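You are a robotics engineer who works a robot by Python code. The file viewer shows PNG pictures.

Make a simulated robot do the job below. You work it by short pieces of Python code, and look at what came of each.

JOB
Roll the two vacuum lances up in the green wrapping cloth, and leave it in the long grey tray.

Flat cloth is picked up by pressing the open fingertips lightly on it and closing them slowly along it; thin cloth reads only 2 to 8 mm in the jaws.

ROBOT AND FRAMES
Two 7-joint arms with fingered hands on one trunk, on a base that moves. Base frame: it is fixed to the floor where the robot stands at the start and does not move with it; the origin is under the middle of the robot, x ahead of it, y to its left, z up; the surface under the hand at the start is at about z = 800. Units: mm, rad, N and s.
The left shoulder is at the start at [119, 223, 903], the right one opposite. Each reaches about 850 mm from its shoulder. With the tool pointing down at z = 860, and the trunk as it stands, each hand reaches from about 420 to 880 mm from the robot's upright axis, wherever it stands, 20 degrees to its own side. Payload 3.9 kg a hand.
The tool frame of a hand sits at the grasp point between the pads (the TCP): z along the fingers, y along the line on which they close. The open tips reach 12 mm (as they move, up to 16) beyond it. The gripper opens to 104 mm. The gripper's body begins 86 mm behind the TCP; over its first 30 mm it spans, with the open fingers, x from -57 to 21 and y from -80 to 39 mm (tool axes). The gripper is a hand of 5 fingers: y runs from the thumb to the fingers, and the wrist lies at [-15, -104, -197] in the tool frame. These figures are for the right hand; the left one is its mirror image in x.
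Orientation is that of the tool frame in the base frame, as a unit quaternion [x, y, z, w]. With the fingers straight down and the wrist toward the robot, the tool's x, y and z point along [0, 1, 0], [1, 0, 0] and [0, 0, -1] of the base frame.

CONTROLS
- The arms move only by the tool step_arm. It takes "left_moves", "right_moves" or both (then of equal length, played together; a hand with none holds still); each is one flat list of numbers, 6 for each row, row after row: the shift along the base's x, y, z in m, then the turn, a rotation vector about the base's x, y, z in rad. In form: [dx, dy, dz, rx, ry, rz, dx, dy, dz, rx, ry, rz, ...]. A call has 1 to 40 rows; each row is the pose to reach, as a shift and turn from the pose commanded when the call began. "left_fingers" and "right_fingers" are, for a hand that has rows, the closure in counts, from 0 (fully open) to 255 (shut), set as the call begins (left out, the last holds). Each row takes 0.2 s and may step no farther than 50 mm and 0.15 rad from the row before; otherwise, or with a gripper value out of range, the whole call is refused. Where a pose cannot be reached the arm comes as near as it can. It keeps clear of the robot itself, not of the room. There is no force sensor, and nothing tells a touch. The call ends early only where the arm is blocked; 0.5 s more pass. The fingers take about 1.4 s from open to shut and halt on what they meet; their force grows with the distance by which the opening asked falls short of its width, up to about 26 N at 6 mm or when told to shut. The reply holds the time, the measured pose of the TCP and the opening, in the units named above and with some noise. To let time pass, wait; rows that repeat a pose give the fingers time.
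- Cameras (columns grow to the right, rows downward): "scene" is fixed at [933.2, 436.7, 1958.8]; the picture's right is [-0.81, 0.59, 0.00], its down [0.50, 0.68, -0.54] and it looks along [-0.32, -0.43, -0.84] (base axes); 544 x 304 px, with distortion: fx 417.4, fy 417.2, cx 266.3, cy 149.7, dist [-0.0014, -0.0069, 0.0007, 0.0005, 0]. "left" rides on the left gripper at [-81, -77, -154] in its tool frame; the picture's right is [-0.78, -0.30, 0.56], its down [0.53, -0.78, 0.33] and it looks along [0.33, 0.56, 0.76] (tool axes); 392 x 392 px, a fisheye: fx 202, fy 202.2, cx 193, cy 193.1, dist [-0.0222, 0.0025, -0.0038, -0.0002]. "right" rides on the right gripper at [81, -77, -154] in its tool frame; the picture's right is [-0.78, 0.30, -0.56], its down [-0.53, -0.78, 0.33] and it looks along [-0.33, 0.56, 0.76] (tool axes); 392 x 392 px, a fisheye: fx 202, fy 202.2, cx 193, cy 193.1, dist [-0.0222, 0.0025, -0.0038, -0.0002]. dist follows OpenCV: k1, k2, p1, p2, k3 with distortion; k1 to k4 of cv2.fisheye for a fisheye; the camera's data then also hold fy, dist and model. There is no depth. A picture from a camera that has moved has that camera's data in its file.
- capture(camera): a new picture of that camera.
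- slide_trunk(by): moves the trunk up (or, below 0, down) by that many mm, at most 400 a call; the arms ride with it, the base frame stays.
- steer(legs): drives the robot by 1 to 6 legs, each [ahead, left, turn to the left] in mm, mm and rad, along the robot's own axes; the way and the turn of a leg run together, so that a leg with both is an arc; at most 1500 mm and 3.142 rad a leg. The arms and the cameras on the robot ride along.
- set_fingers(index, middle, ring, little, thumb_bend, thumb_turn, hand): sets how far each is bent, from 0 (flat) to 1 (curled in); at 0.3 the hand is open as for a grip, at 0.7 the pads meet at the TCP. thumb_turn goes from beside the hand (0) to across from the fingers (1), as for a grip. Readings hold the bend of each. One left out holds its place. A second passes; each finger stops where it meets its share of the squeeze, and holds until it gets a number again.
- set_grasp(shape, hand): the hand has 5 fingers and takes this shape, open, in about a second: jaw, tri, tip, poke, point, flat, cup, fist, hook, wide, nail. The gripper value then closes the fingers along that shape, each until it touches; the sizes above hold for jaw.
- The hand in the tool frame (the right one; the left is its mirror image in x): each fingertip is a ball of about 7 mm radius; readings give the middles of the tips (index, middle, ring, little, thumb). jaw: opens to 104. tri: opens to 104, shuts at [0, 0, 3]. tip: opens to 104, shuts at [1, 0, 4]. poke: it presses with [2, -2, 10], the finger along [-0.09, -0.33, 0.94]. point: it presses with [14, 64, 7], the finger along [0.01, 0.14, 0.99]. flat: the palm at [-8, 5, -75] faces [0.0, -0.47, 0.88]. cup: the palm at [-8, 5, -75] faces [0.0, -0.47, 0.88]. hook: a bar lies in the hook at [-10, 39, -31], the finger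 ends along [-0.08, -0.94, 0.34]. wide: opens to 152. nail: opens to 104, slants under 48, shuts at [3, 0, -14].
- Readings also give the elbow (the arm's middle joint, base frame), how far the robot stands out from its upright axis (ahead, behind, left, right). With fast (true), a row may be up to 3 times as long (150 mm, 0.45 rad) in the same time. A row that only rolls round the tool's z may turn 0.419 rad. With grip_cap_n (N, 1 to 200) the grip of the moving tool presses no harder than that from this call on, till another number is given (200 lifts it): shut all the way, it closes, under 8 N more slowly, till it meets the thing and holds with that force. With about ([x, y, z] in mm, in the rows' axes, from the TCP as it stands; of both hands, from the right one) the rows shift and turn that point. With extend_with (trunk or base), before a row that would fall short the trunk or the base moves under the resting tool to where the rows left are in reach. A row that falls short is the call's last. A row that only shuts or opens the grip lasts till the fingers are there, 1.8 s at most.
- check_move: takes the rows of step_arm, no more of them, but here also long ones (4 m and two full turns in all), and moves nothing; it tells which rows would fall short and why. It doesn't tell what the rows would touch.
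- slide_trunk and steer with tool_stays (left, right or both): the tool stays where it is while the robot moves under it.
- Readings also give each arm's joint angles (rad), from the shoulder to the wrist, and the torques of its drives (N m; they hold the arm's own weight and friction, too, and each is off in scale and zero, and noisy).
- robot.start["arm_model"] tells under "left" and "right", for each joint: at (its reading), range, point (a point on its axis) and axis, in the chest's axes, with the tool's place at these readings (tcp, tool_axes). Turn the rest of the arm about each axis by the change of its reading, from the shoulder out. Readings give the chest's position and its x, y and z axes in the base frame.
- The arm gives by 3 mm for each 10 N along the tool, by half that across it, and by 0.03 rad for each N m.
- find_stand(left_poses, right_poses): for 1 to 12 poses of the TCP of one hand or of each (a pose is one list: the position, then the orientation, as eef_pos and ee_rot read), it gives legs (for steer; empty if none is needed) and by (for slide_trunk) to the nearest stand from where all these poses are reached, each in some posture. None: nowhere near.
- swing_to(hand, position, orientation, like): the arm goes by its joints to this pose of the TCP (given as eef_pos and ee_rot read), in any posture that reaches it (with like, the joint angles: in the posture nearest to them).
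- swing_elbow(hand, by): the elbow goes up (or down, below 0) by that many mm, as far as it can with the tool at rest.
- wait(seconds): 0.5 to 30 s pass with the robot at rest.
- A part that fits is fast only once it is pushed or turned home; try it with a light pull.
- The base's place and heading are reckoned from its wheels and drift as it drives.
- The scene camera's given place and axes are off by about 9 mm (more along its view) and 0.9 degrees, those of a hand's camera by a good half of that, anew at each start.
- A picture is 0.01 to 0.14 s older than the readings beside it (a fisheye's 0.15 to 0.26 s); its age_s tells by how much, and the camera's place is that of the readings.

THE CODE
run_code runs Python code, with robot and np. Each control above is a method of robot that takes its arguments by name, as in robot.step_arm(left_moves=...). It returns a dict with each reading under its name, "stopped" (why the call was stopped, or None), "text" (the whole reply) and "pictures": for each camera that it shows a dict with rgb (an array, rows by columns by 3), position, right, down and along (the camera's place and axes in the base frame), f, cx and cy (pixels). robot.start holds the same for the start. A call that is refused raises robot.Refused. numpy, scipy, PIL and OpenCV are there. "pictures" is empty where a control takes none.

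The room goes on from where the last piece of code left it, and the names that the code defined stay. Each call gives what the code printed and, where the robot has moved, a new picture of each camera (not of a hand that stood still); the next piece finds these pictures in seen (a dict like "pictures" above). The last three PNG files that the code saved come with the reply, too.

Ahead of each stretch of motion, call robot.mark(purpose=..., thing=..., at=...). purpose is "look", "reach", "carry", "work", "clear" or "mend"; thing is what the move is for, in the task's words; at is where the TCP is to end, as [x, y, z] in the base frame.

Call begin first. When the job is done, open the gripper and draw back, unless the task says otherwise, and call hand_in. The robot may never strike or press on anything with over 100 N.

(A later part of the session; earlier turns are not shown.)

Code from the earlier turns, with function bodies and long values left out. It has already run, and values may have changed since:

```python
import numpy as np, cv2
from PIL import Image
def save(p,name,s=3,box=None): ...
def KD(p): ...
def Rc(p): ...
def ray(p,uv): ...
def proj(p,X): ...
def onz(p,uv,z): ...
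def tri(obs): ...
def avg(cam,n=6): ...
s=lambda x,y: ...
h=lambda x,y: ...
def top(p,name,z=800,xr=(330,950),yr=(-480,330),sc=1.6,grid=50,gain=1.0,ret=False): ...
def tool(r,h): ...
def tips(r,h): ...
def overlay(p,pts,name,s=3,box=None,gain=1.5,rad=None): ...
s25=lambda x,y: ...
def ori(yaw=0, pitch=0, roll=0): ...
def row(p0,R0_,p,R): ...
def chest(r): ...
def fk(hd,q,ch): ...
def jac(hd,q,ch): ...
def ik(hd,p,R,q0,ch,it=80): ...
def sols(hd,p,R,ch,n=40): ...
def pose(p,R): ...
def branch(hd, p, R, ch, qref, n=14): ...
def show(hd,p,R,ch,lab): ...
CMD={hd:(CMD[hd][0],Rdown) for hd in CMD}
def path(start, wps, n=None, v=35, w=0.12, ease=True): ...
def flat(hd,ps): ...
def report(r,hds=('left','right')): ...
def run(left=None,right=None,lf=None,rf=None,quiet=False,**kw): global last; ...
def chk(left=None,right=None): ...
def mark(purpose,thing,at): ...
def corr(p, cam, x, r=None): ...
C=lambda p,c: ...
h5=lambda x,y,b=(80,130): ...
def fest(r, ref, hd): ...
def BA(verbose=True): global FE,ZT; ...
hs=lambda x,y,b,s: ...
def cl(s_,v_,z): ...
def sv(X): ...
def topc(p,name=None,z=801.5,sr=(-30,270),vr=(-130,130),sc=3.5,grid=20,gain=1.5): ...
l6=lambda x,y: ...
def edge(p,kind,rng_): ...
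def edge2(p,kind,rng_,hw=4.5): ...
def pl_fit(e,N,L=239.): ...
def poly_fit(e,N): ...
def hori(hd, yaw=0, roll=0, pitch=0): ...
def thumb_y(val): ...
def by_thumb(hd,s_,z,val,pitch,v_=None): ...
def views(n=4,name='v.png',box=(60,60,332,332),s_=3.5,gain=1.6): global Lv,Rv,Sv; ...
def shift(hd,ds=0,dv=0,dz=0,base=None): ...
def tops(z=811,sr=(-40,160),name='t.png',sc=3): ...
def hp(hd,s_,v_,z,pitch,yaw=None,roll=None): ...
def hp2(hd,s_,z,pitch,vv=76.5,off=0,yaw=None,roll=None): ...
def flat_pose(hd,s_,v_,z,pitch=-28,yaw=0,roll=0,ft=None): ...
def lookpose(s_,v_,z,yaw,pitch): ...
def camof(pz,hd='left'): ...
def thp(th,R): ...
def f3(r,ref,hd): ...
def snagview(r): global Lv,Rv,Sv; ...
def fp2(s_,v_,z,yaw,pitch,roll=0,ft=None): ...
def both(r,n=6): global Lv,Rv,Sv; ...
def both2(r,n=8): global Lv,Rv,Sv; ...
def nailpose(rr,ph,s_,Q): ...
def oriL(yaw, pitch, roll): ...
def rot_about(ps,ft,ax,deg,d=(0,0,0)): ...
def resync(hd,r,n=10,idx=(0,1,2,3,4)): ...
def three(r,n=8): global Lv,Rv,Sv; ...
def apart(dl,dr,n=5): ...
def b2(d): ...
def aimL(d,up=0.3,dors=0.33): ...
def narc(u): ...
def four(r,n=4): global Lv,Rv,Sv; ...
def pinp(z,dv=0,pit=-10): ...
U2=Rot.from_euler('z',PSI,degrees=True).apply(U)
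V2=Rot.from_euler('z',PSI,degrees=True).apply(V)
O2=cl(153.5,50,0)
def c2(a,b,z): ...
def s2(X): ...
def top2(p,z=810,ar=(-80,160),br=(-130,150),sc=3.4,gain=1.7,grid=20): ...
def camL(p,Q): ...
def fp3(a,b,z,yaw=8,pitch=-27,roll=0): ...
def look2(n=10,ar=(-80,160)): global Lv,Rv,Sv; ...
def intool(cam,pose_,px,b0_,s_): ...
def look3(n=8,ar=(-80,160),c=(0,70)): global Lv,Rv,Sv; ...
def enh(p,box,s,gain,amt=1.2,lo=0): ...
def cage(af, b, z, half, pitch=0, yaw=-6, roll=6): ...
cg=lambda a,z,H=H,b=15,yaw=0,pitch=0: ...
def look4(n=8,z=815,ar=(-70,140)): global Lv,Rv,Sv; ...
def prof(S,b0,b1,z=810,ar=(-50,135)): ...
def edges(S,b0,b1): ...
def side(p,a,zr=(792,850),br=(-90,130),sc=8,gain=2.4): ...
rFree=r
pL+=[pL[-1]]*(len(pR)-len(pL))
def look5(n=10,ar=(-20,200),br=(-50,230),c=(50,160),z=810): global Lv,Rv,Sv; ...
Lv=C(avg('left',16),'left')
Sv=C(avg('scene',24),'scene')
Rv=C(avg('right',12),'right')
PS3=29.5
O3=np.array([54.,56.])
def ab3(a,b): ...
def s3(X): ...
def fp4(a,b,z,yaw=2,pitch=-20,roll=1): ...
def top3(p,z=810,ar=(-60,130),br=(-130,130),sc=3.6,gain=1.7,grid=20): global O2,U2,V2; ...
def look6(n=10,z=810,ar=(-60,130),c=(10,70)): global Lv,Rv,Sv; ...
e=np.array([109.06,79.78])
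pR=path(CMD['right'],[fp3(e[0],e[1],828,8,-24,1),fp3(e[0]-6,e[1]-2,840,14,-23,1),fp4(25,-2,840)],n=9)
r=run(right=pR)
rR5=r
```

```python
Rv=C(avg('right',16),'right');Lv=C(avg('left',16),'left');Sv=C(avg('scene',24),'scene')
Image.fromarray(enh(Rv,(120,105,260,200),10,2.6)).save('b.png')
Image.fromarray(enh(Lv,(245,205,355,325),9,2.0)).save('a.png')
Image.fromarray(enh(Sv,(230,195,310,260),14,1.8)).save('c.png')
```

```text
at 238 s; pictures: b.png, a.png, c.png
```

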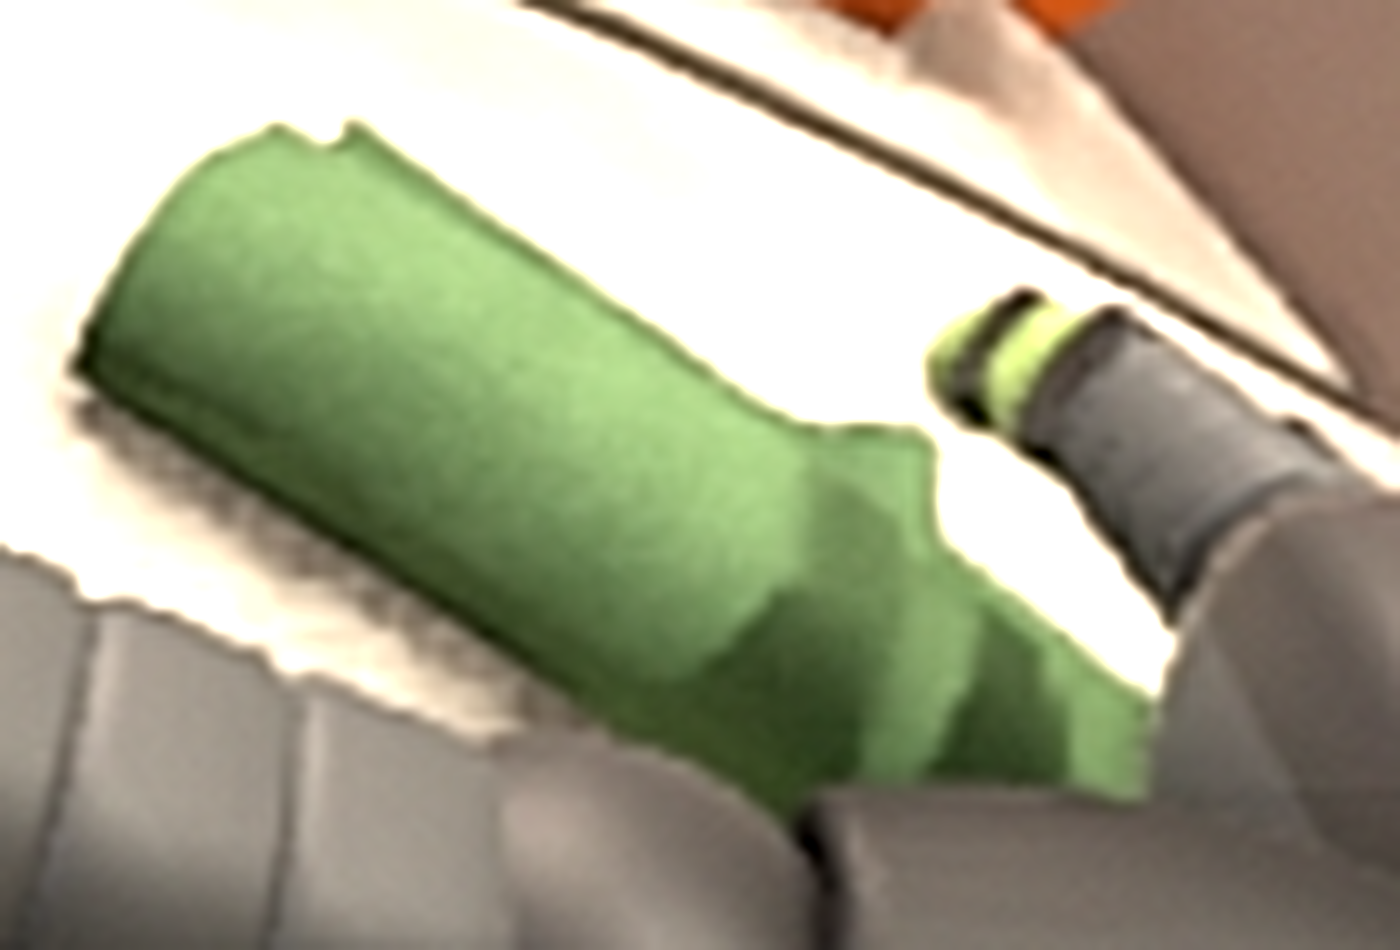

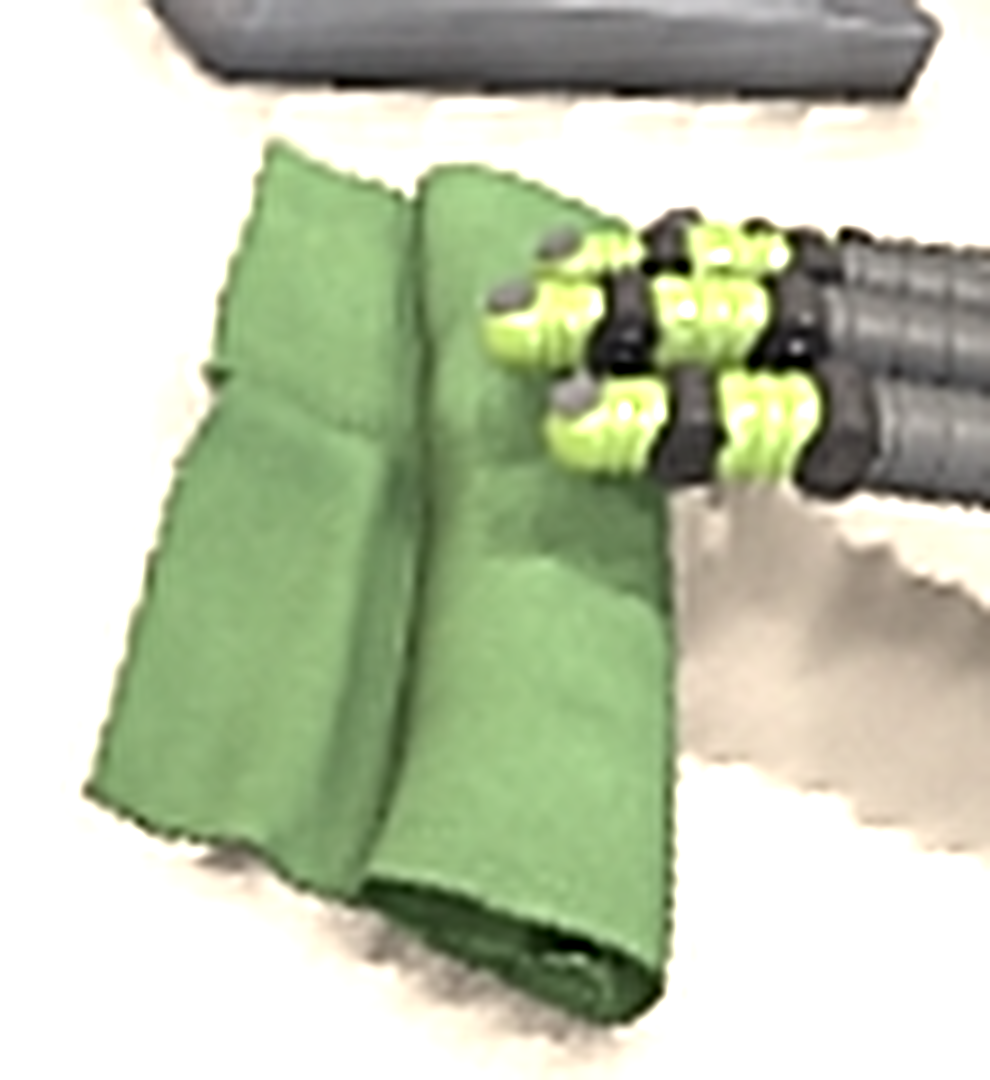

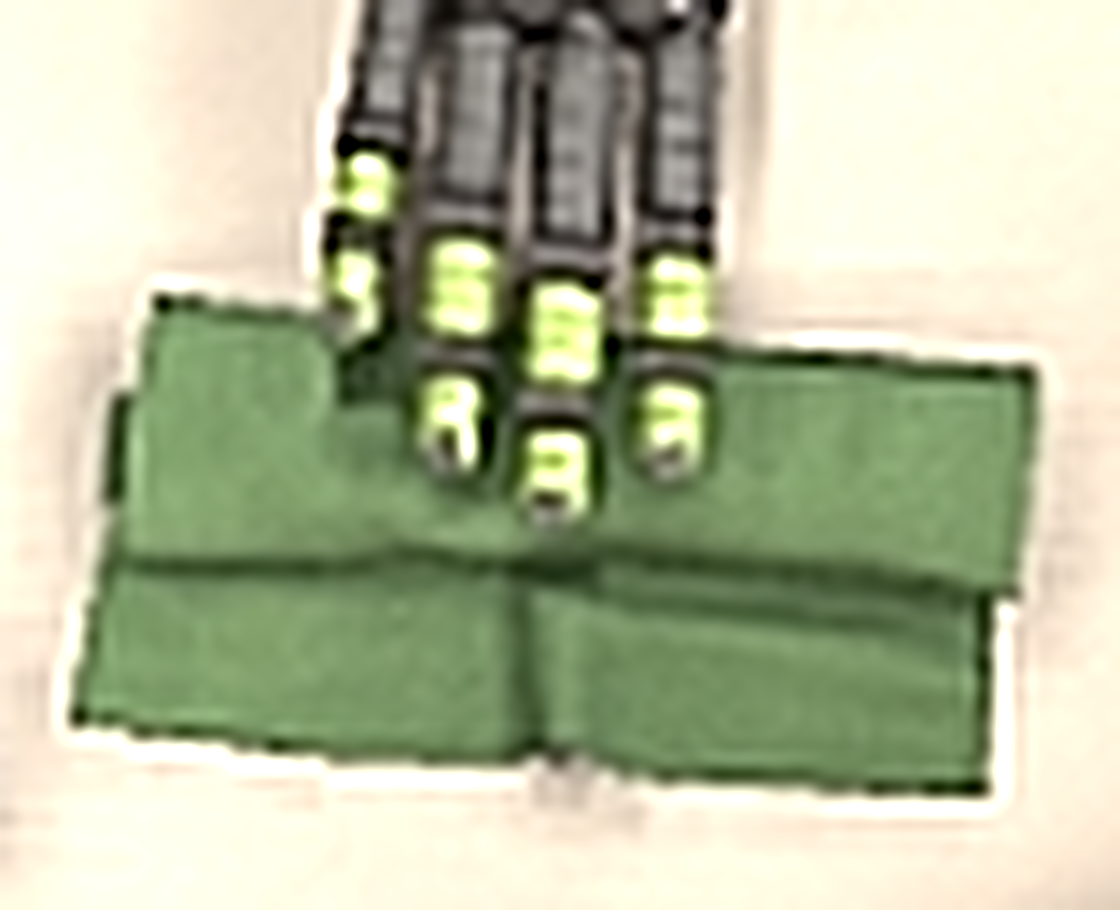

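```python
pR=[fp4(a,0,z) for a,z in ((25,836),(25,829),(25,822),(26,819),(29,818.2),(35,817.4),(43,816.4),(51,815.5),(56,815),(58,814.8))]
mark('work','green wrapping cloth',pR[-1][0])
r=run(right=pR)
print(np.round([s3(x) for x in tips(r,'right')],1), f3(r,rR5,'right'))
look6(c=(20,70))
```

```text
t 240.0 stopped None
right pos [602.1  61.1 761.6] err [1.19 2.22 1.32] roterr [ 1.09 -0.48 -0.04] grip 168.1 
   q [2.286, 0.48, -1.93, 1.862, -2.232, 0.475, -2.07] tau [13.6, -0.38, 5.25, -1.23, 0.09, -0.25, 0.01] elbow [405.6, -358.1, 988.9]
   tips [[11.5, 97.1, -24.7], [-11.0, 105.6, -20.3], [-32.8, 97.7, -24.8], [-56.1, 79.0, -39.9], [106.8, -45.8, -89.0]] bend [0.0, 0.0, 0.0, 0.0, 0.0, 0.04]
[[  46.9   20.9  819.9]
 [  57.3   -1.2  818.4]
 [  49.2  -23.4  819.2]
 [  27.3  -47.7  826. ]
 [-113.3  109.5  830.5]] [2.9 3.9 2.2]
at 240 s; pictures: scene, right, t.png, v.png
```

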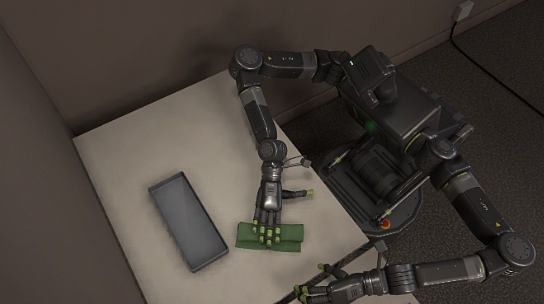

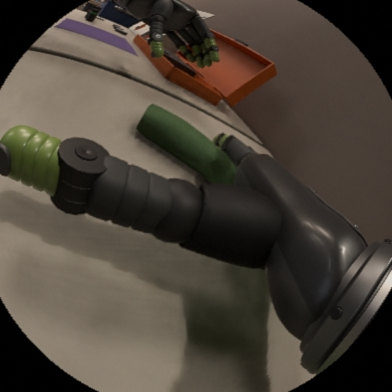

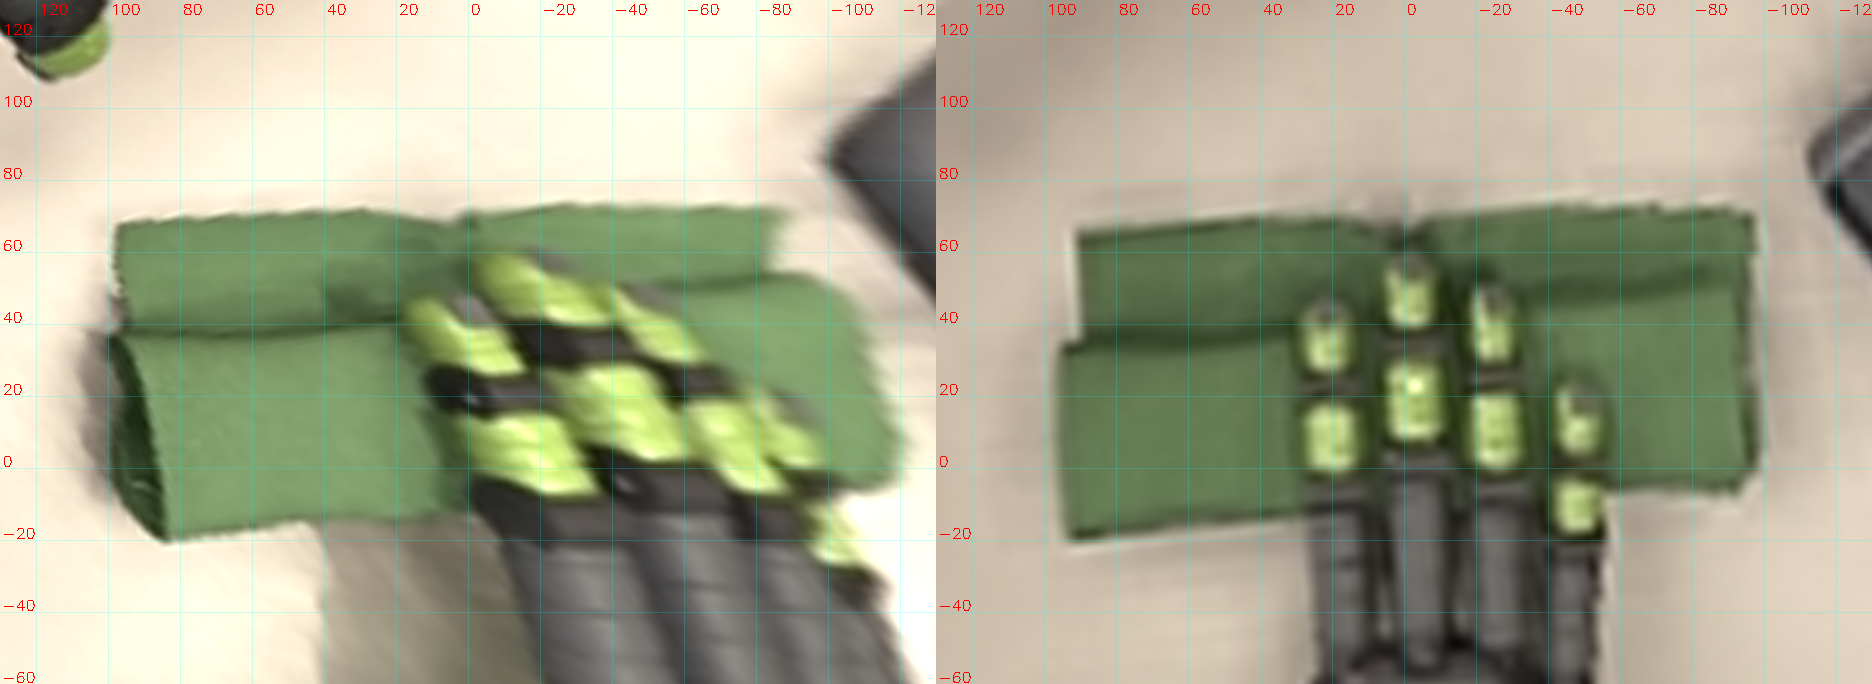

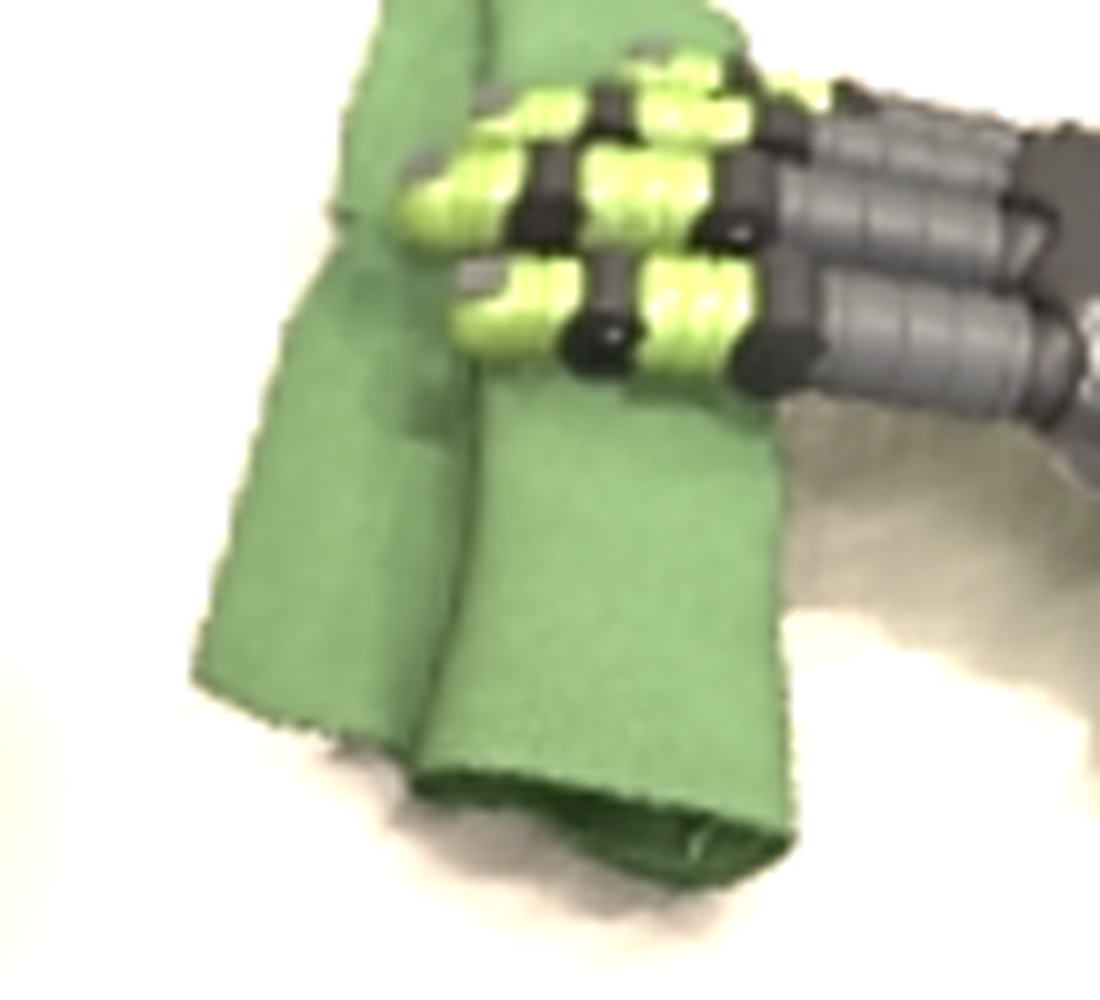

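```python
pR=[fp4(a,0,z) for a,z in ((61,814.1),(66,813.3),(73,812.4),(80,811.5),(86,810.8),(89,810.5))]
mark('work','green wrapping cloth',pR[-1][0])
r=run(right=pR)
print(np.round([s3(x) for x in tips(r,'right')],1), f3(r,rR5,'right'))
look6(c=(35,70))
```

```text
t 241.7 stopped None
right pos [624.2  83.4 756. ] err [2.27 1.73 0.02] roterr [ 1.15 -0.65  0.06] grip 168.1 
   q [2.271, 0.389, -1.941, 1.738, -2.185, 0.44, -2.107] tau [14.46, -0.17, 5.16, -1.28, 0.15, -0.27, 0.07] elbow [420.4, -329.7, 985.8]
   tips [[11.5, 97.1, -24.7], [-11.0, 105.6, -20.3], [-33.3, 98.3, -23.6], [-55.9, 78.2, -41.0], [106.8, -45.8, -89.0]] bend [0.0, 0.0, 0.0, 0.0, 0.0, 0.04]
[[ 78.1  20.  814.5]
 [ 88.5  -2.1 813. ]
 [ 81.5 -24.7 813. ]
 [ 57.4 -48.5 821.4]
 [-82.3 108.4 824.5]] [4.3 5.4 1. ]
at 242 s; pictures: scene, right, t.png, v.png
```

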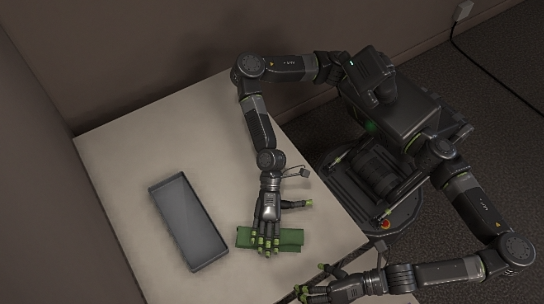

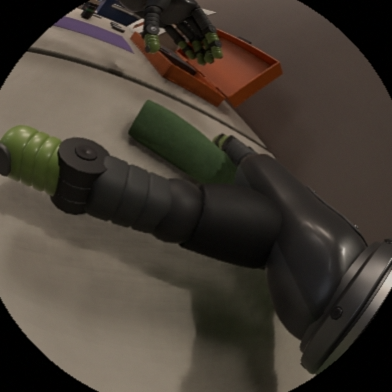

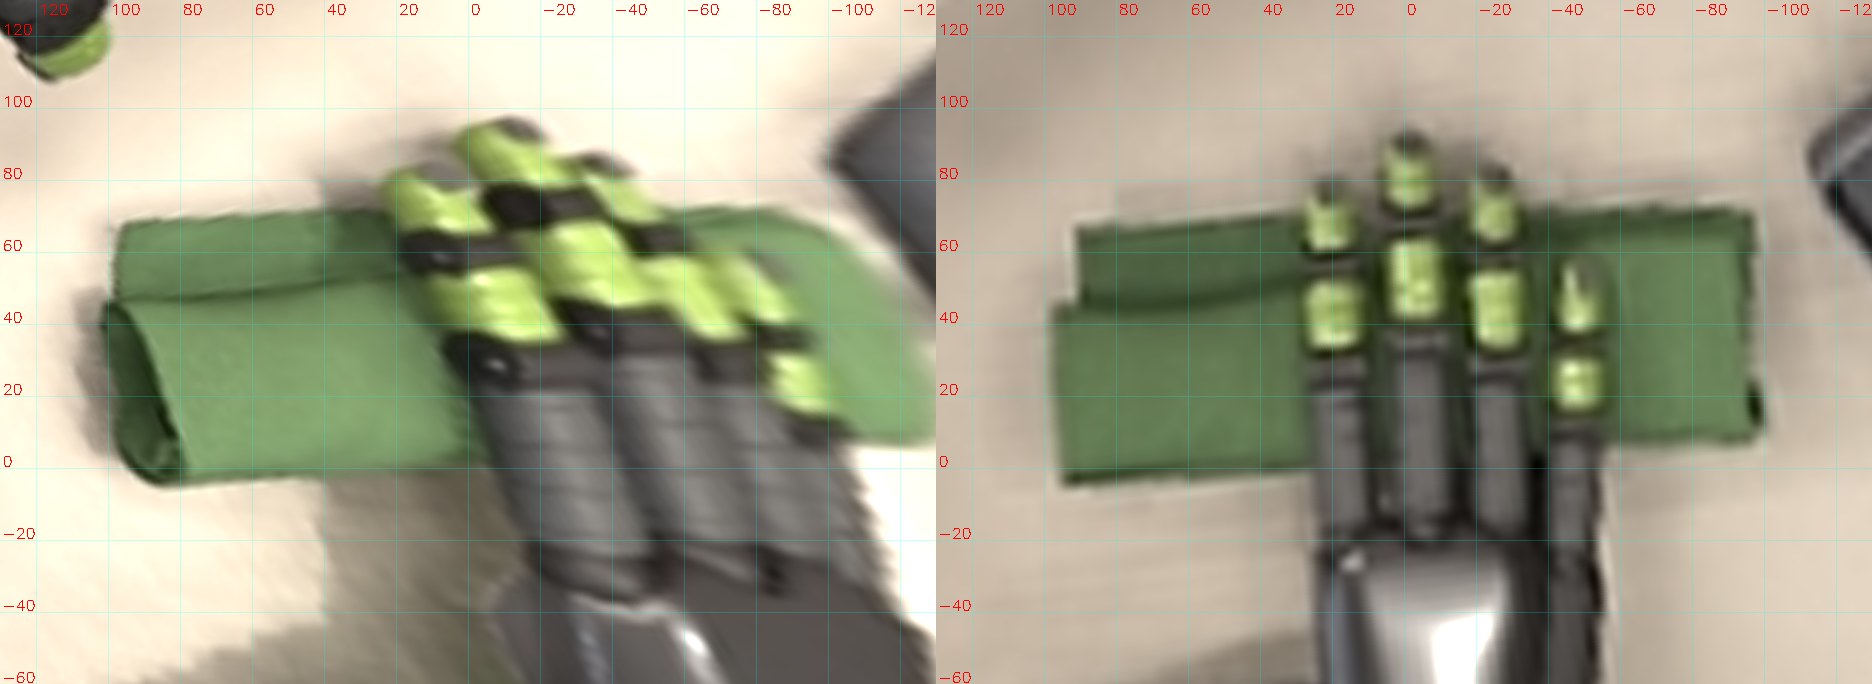

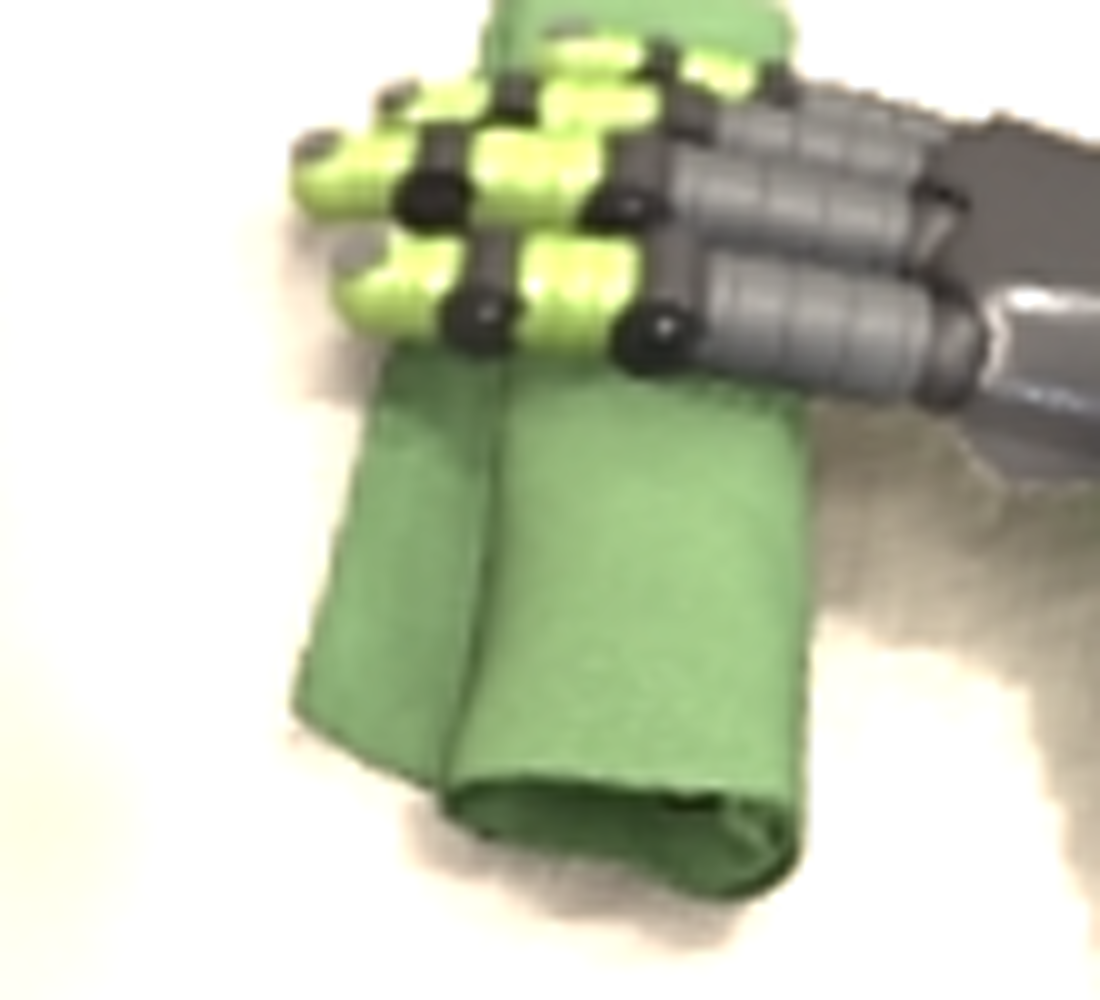

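```python
pR=path(CMD['right'],[fp4(88,0,826),fp4(78,5,840),fp4(54,13,838)],n=8)
mark('reach','green wrapping cloth',fp4(53,13,819)[0])
r=run(right=pR); rR5=r
print(np.round([s3(x) for x in tips(r,'right')],1))
look6(c=(30,70))
```

```text
t 244.0 stopped None
right pos [589.6  65.7 782.3] err [ 0.96  0.94 -1.18] roterr [ 1.07 -0.19 -0.22] grip 168.0 
   q [2.335, 0.471, -1.925, 1.89, -2.18, 0.499, -2.059] tau [14.79, -0.47, 7.64, -2.05, -0.47, -0.55, -0.01] elbow [400.9, -355.9, 1005.7]
   tips [[11.5, 97.1, -24.7], [-11.0, 105.6, -20.3], [-33.3, 98.3, -23.6], [-55.4, 74.8, -36.0], [106.8, -45.8, -89.0]] bend [0.0, 0.0, 0.0, 0.01, 0.0, 0.04]
[[  42.    32.7  840.4]
 [  52.4   10.6  838.7]
 [  45.2  -12.   838.6]
 [  19.7  -35.1  841.2]
 [-117.9  121.8  851.8]]
at 244 s; pictures: scene, right, t.png, v.png
```

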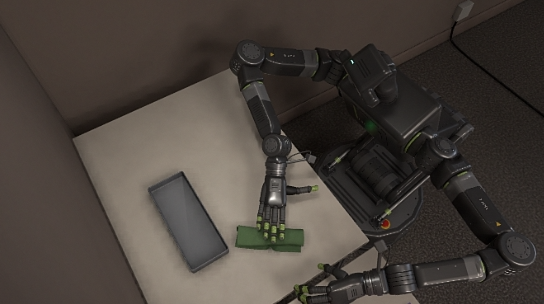

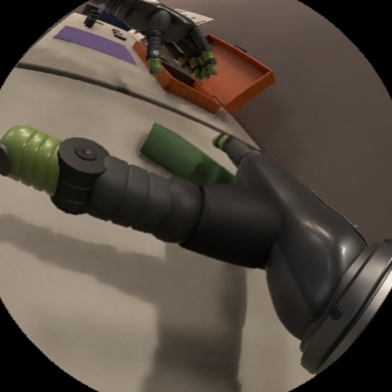

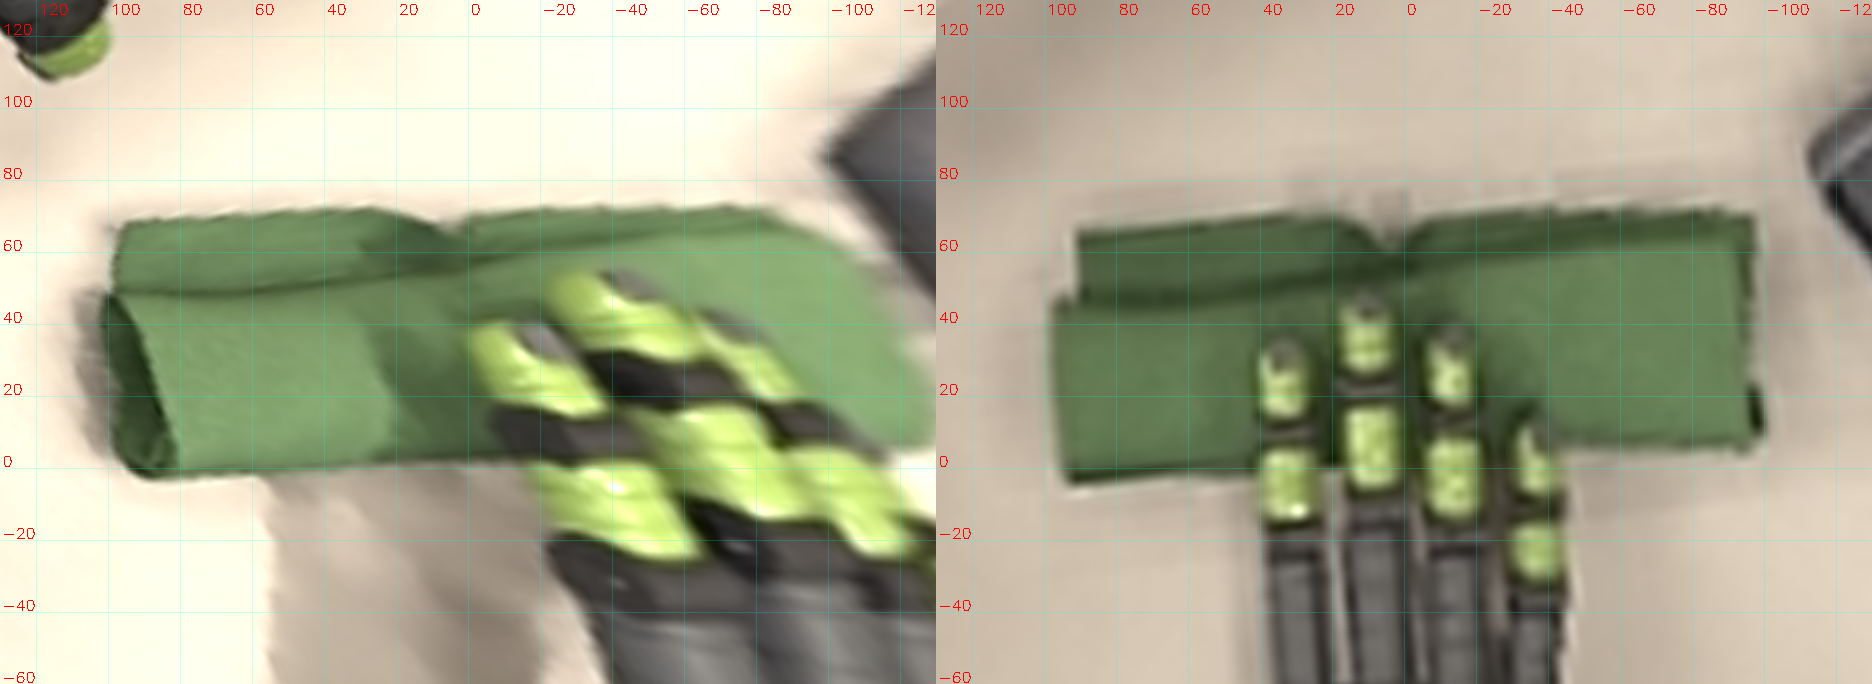

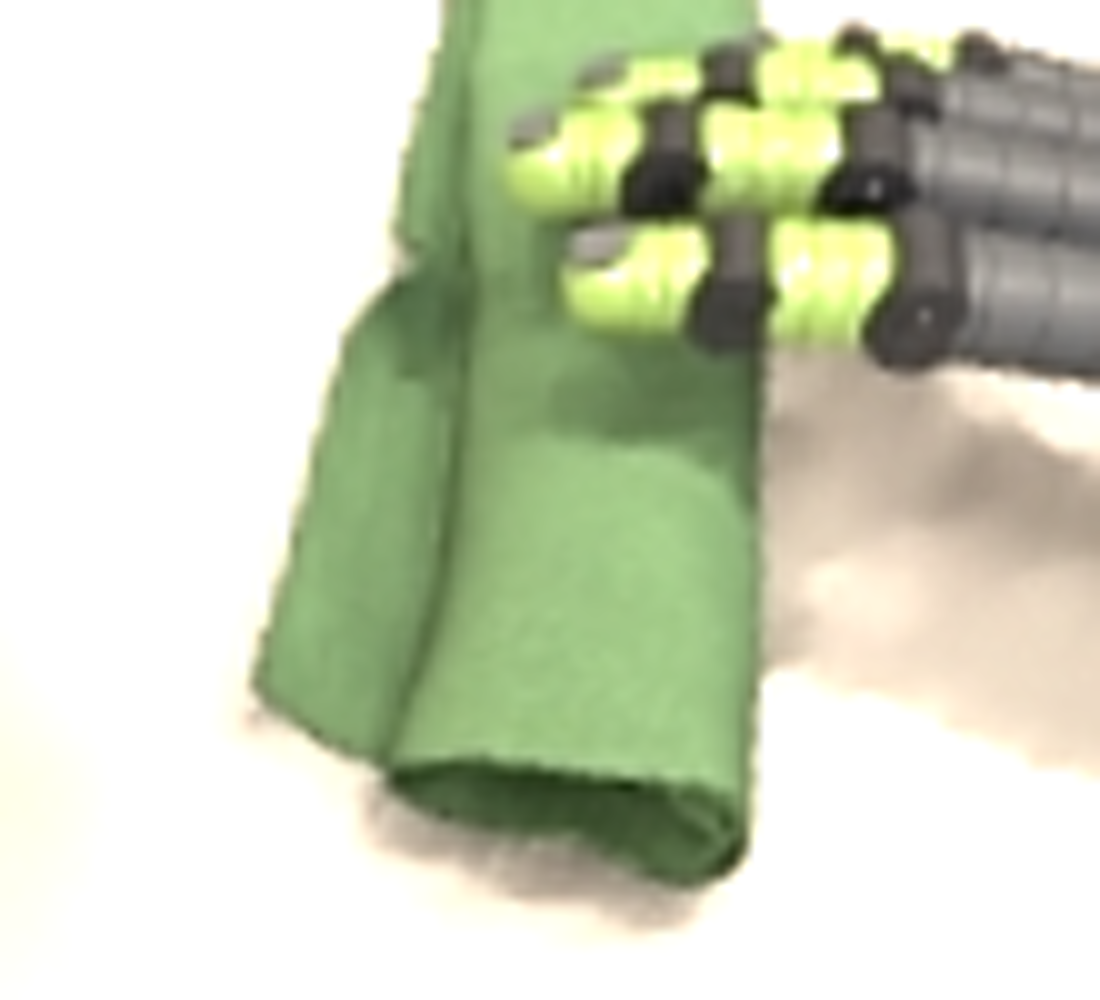

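```python
pR=[fp4(a,13,z) for a,z in ((53,834),(53,828),(53,822),(54,819),(57,818.2),(63,817.4),(71,816.5),(79,815.7),(86,815),(91,814.6),(93,814.4))]
mark('work','green wrapping cloth',pR[-1][0])
r=run(right=pR)
print(np.round([s3(x) for x in tips(r,'right')],1), f3(r,rR5,'right'))
look6(c=(50,70),ar=(-30,160))
```

```text
t 246.5 stopped None
right pos [615.4  95.4 760.7] err [0.32 1.98 0.82] roterr [ 1.08 -0.84 -0.09] grip 168.1 
   q [2.281, 0.365, -1.932, 1.754, -2.22, 0.464, -2.049] tau [12.96, -0.16, 5.07, -1.36, 0.14, -0.05, 0.16] elbow [420.3, -320.7, 988.8]
   tips [[11.5, 97.1, -24.7], [-11.0, 105.6, -20.3], [-33.2, 98.0, -24.4], [-55.4, 78.1, -39.7], [106.8, -45.8, -89.0]] bend [0.0, 0.0, 0.0, 0.0, 0.0, 0.04]
[[ 80.9  34.5 819.3]
 [ 91.3  12.5 817.9]
 [ 83.6 -10.1 818.5]
 [ 60.4 -33.3 825.1]
 [-79.3 123.4 828.7]] [3.8 4.3 3.3]
at 247 s; pictures: scene, right, t.png, v.png
```

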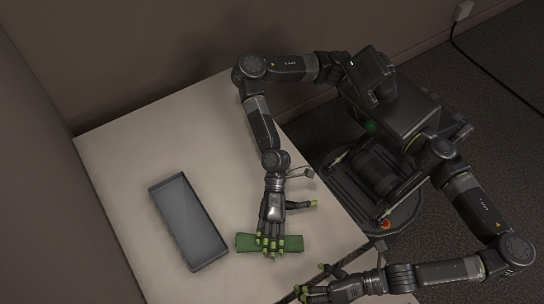

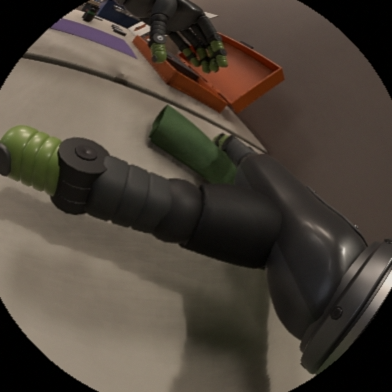

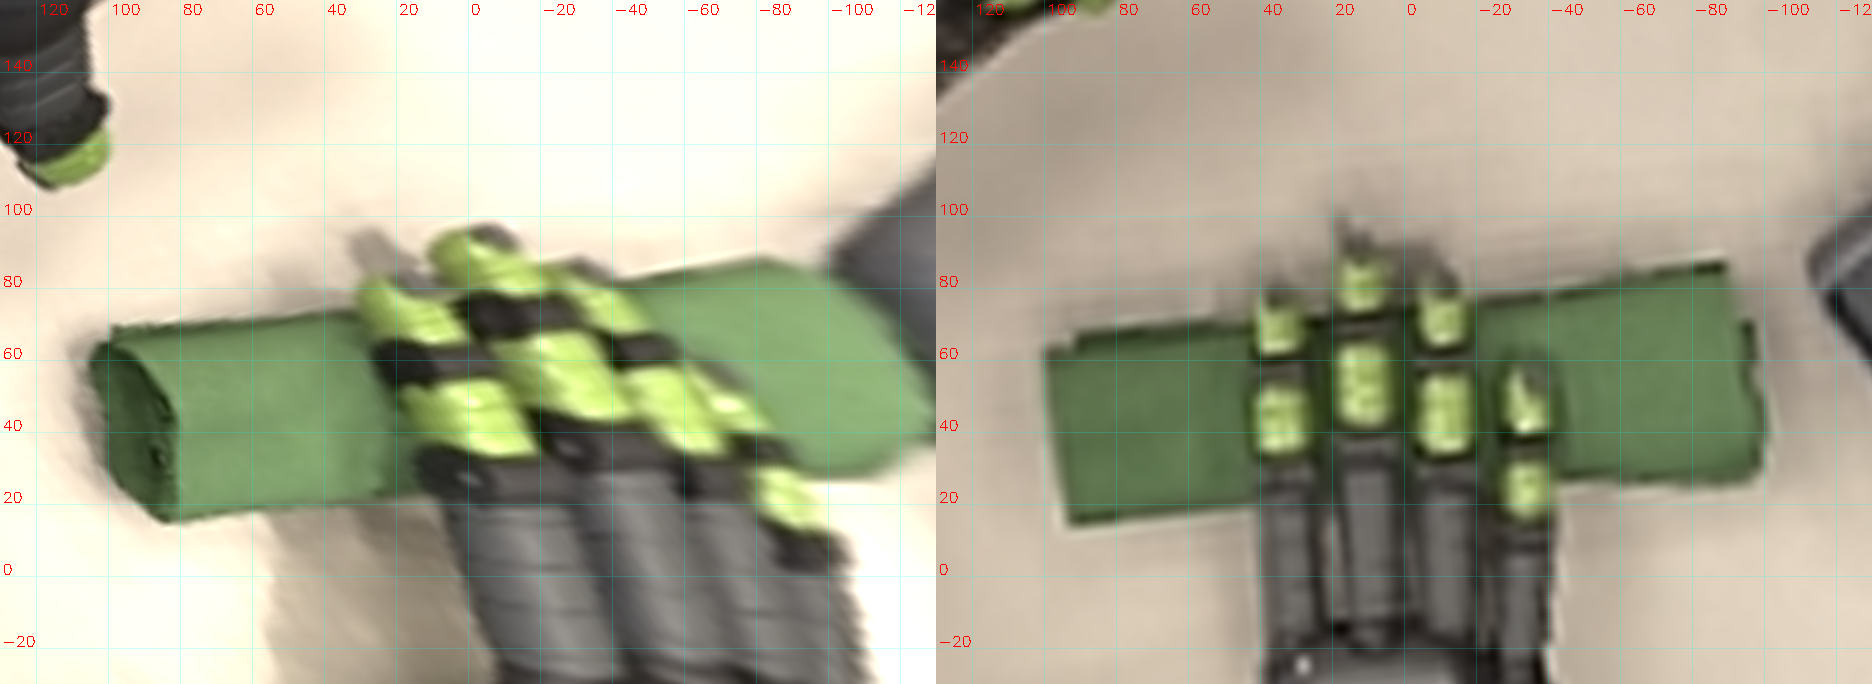

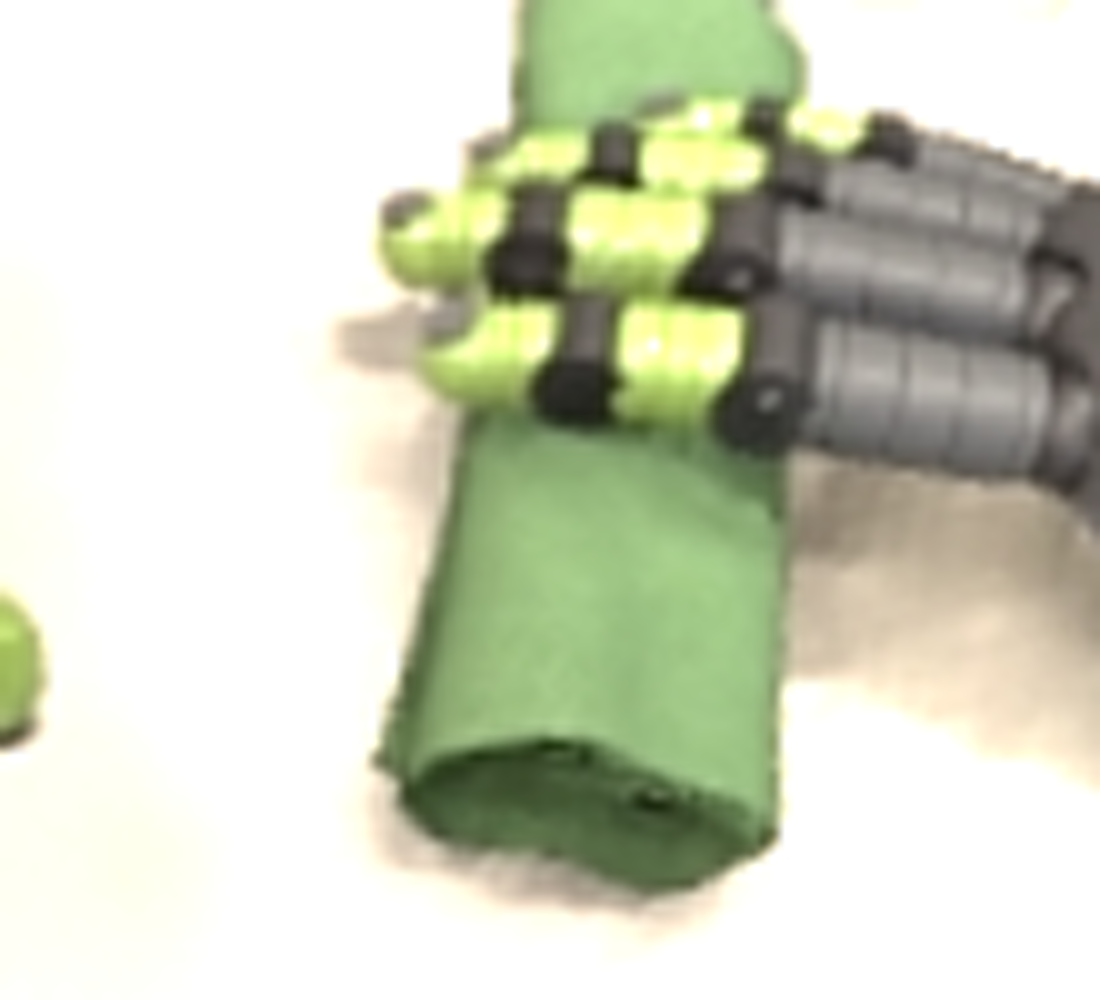

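```python
pR=[fp4(a,13,z) for a,z in ((96,814.0),(101,813.4),(108,812.7),(116,812.0),(123,811.3),(128,810.9),(130,810.8))]
mark('work','green wrapping cloth',pR[-1][0])
r=run(right=pR)
print(np.round([s3(x) for x in tips(r,'right')],1), f3(r,rR5,'right'))
look6(c=(65,70),ar=(-30,160))
```

```text
t 248.3 stopped None
right pos [640.3 121.8 757.3] err [0.13 1.18 1.02] roterr [ 0.97 -0.8  -0.09] grip 168.0 
   q [2.274, 0.257, -1.957, 1.597, -2.131, 0.412, -2.114] tau [15.36, 0.27, 5.35, -2.14, 0.16, -0.36, 0.02] elbow [428.2, -285.2, 987.2]
   tips [[11.5, 97.1, -24.7], [-11.0, 105.6, -20.3], [-33.6, 97.4, -24.0], [-55.0, 76.8, -38.5], [106.8, -45.8, -89.0]] bend [0.0, 0.0, 0.0, 0.0, 0.0, 0.04]
[[117.3  34.2 815.7]
 [127.7  12.1 814.3]
 [119.6 -10.9 814.4]
 [ 96.  -33.3 820.1]
 [-42.9 123.  825.4]] [5.5 5.4 0.1]
at 248 s; pictures: scene, right, t.png, v.png
```

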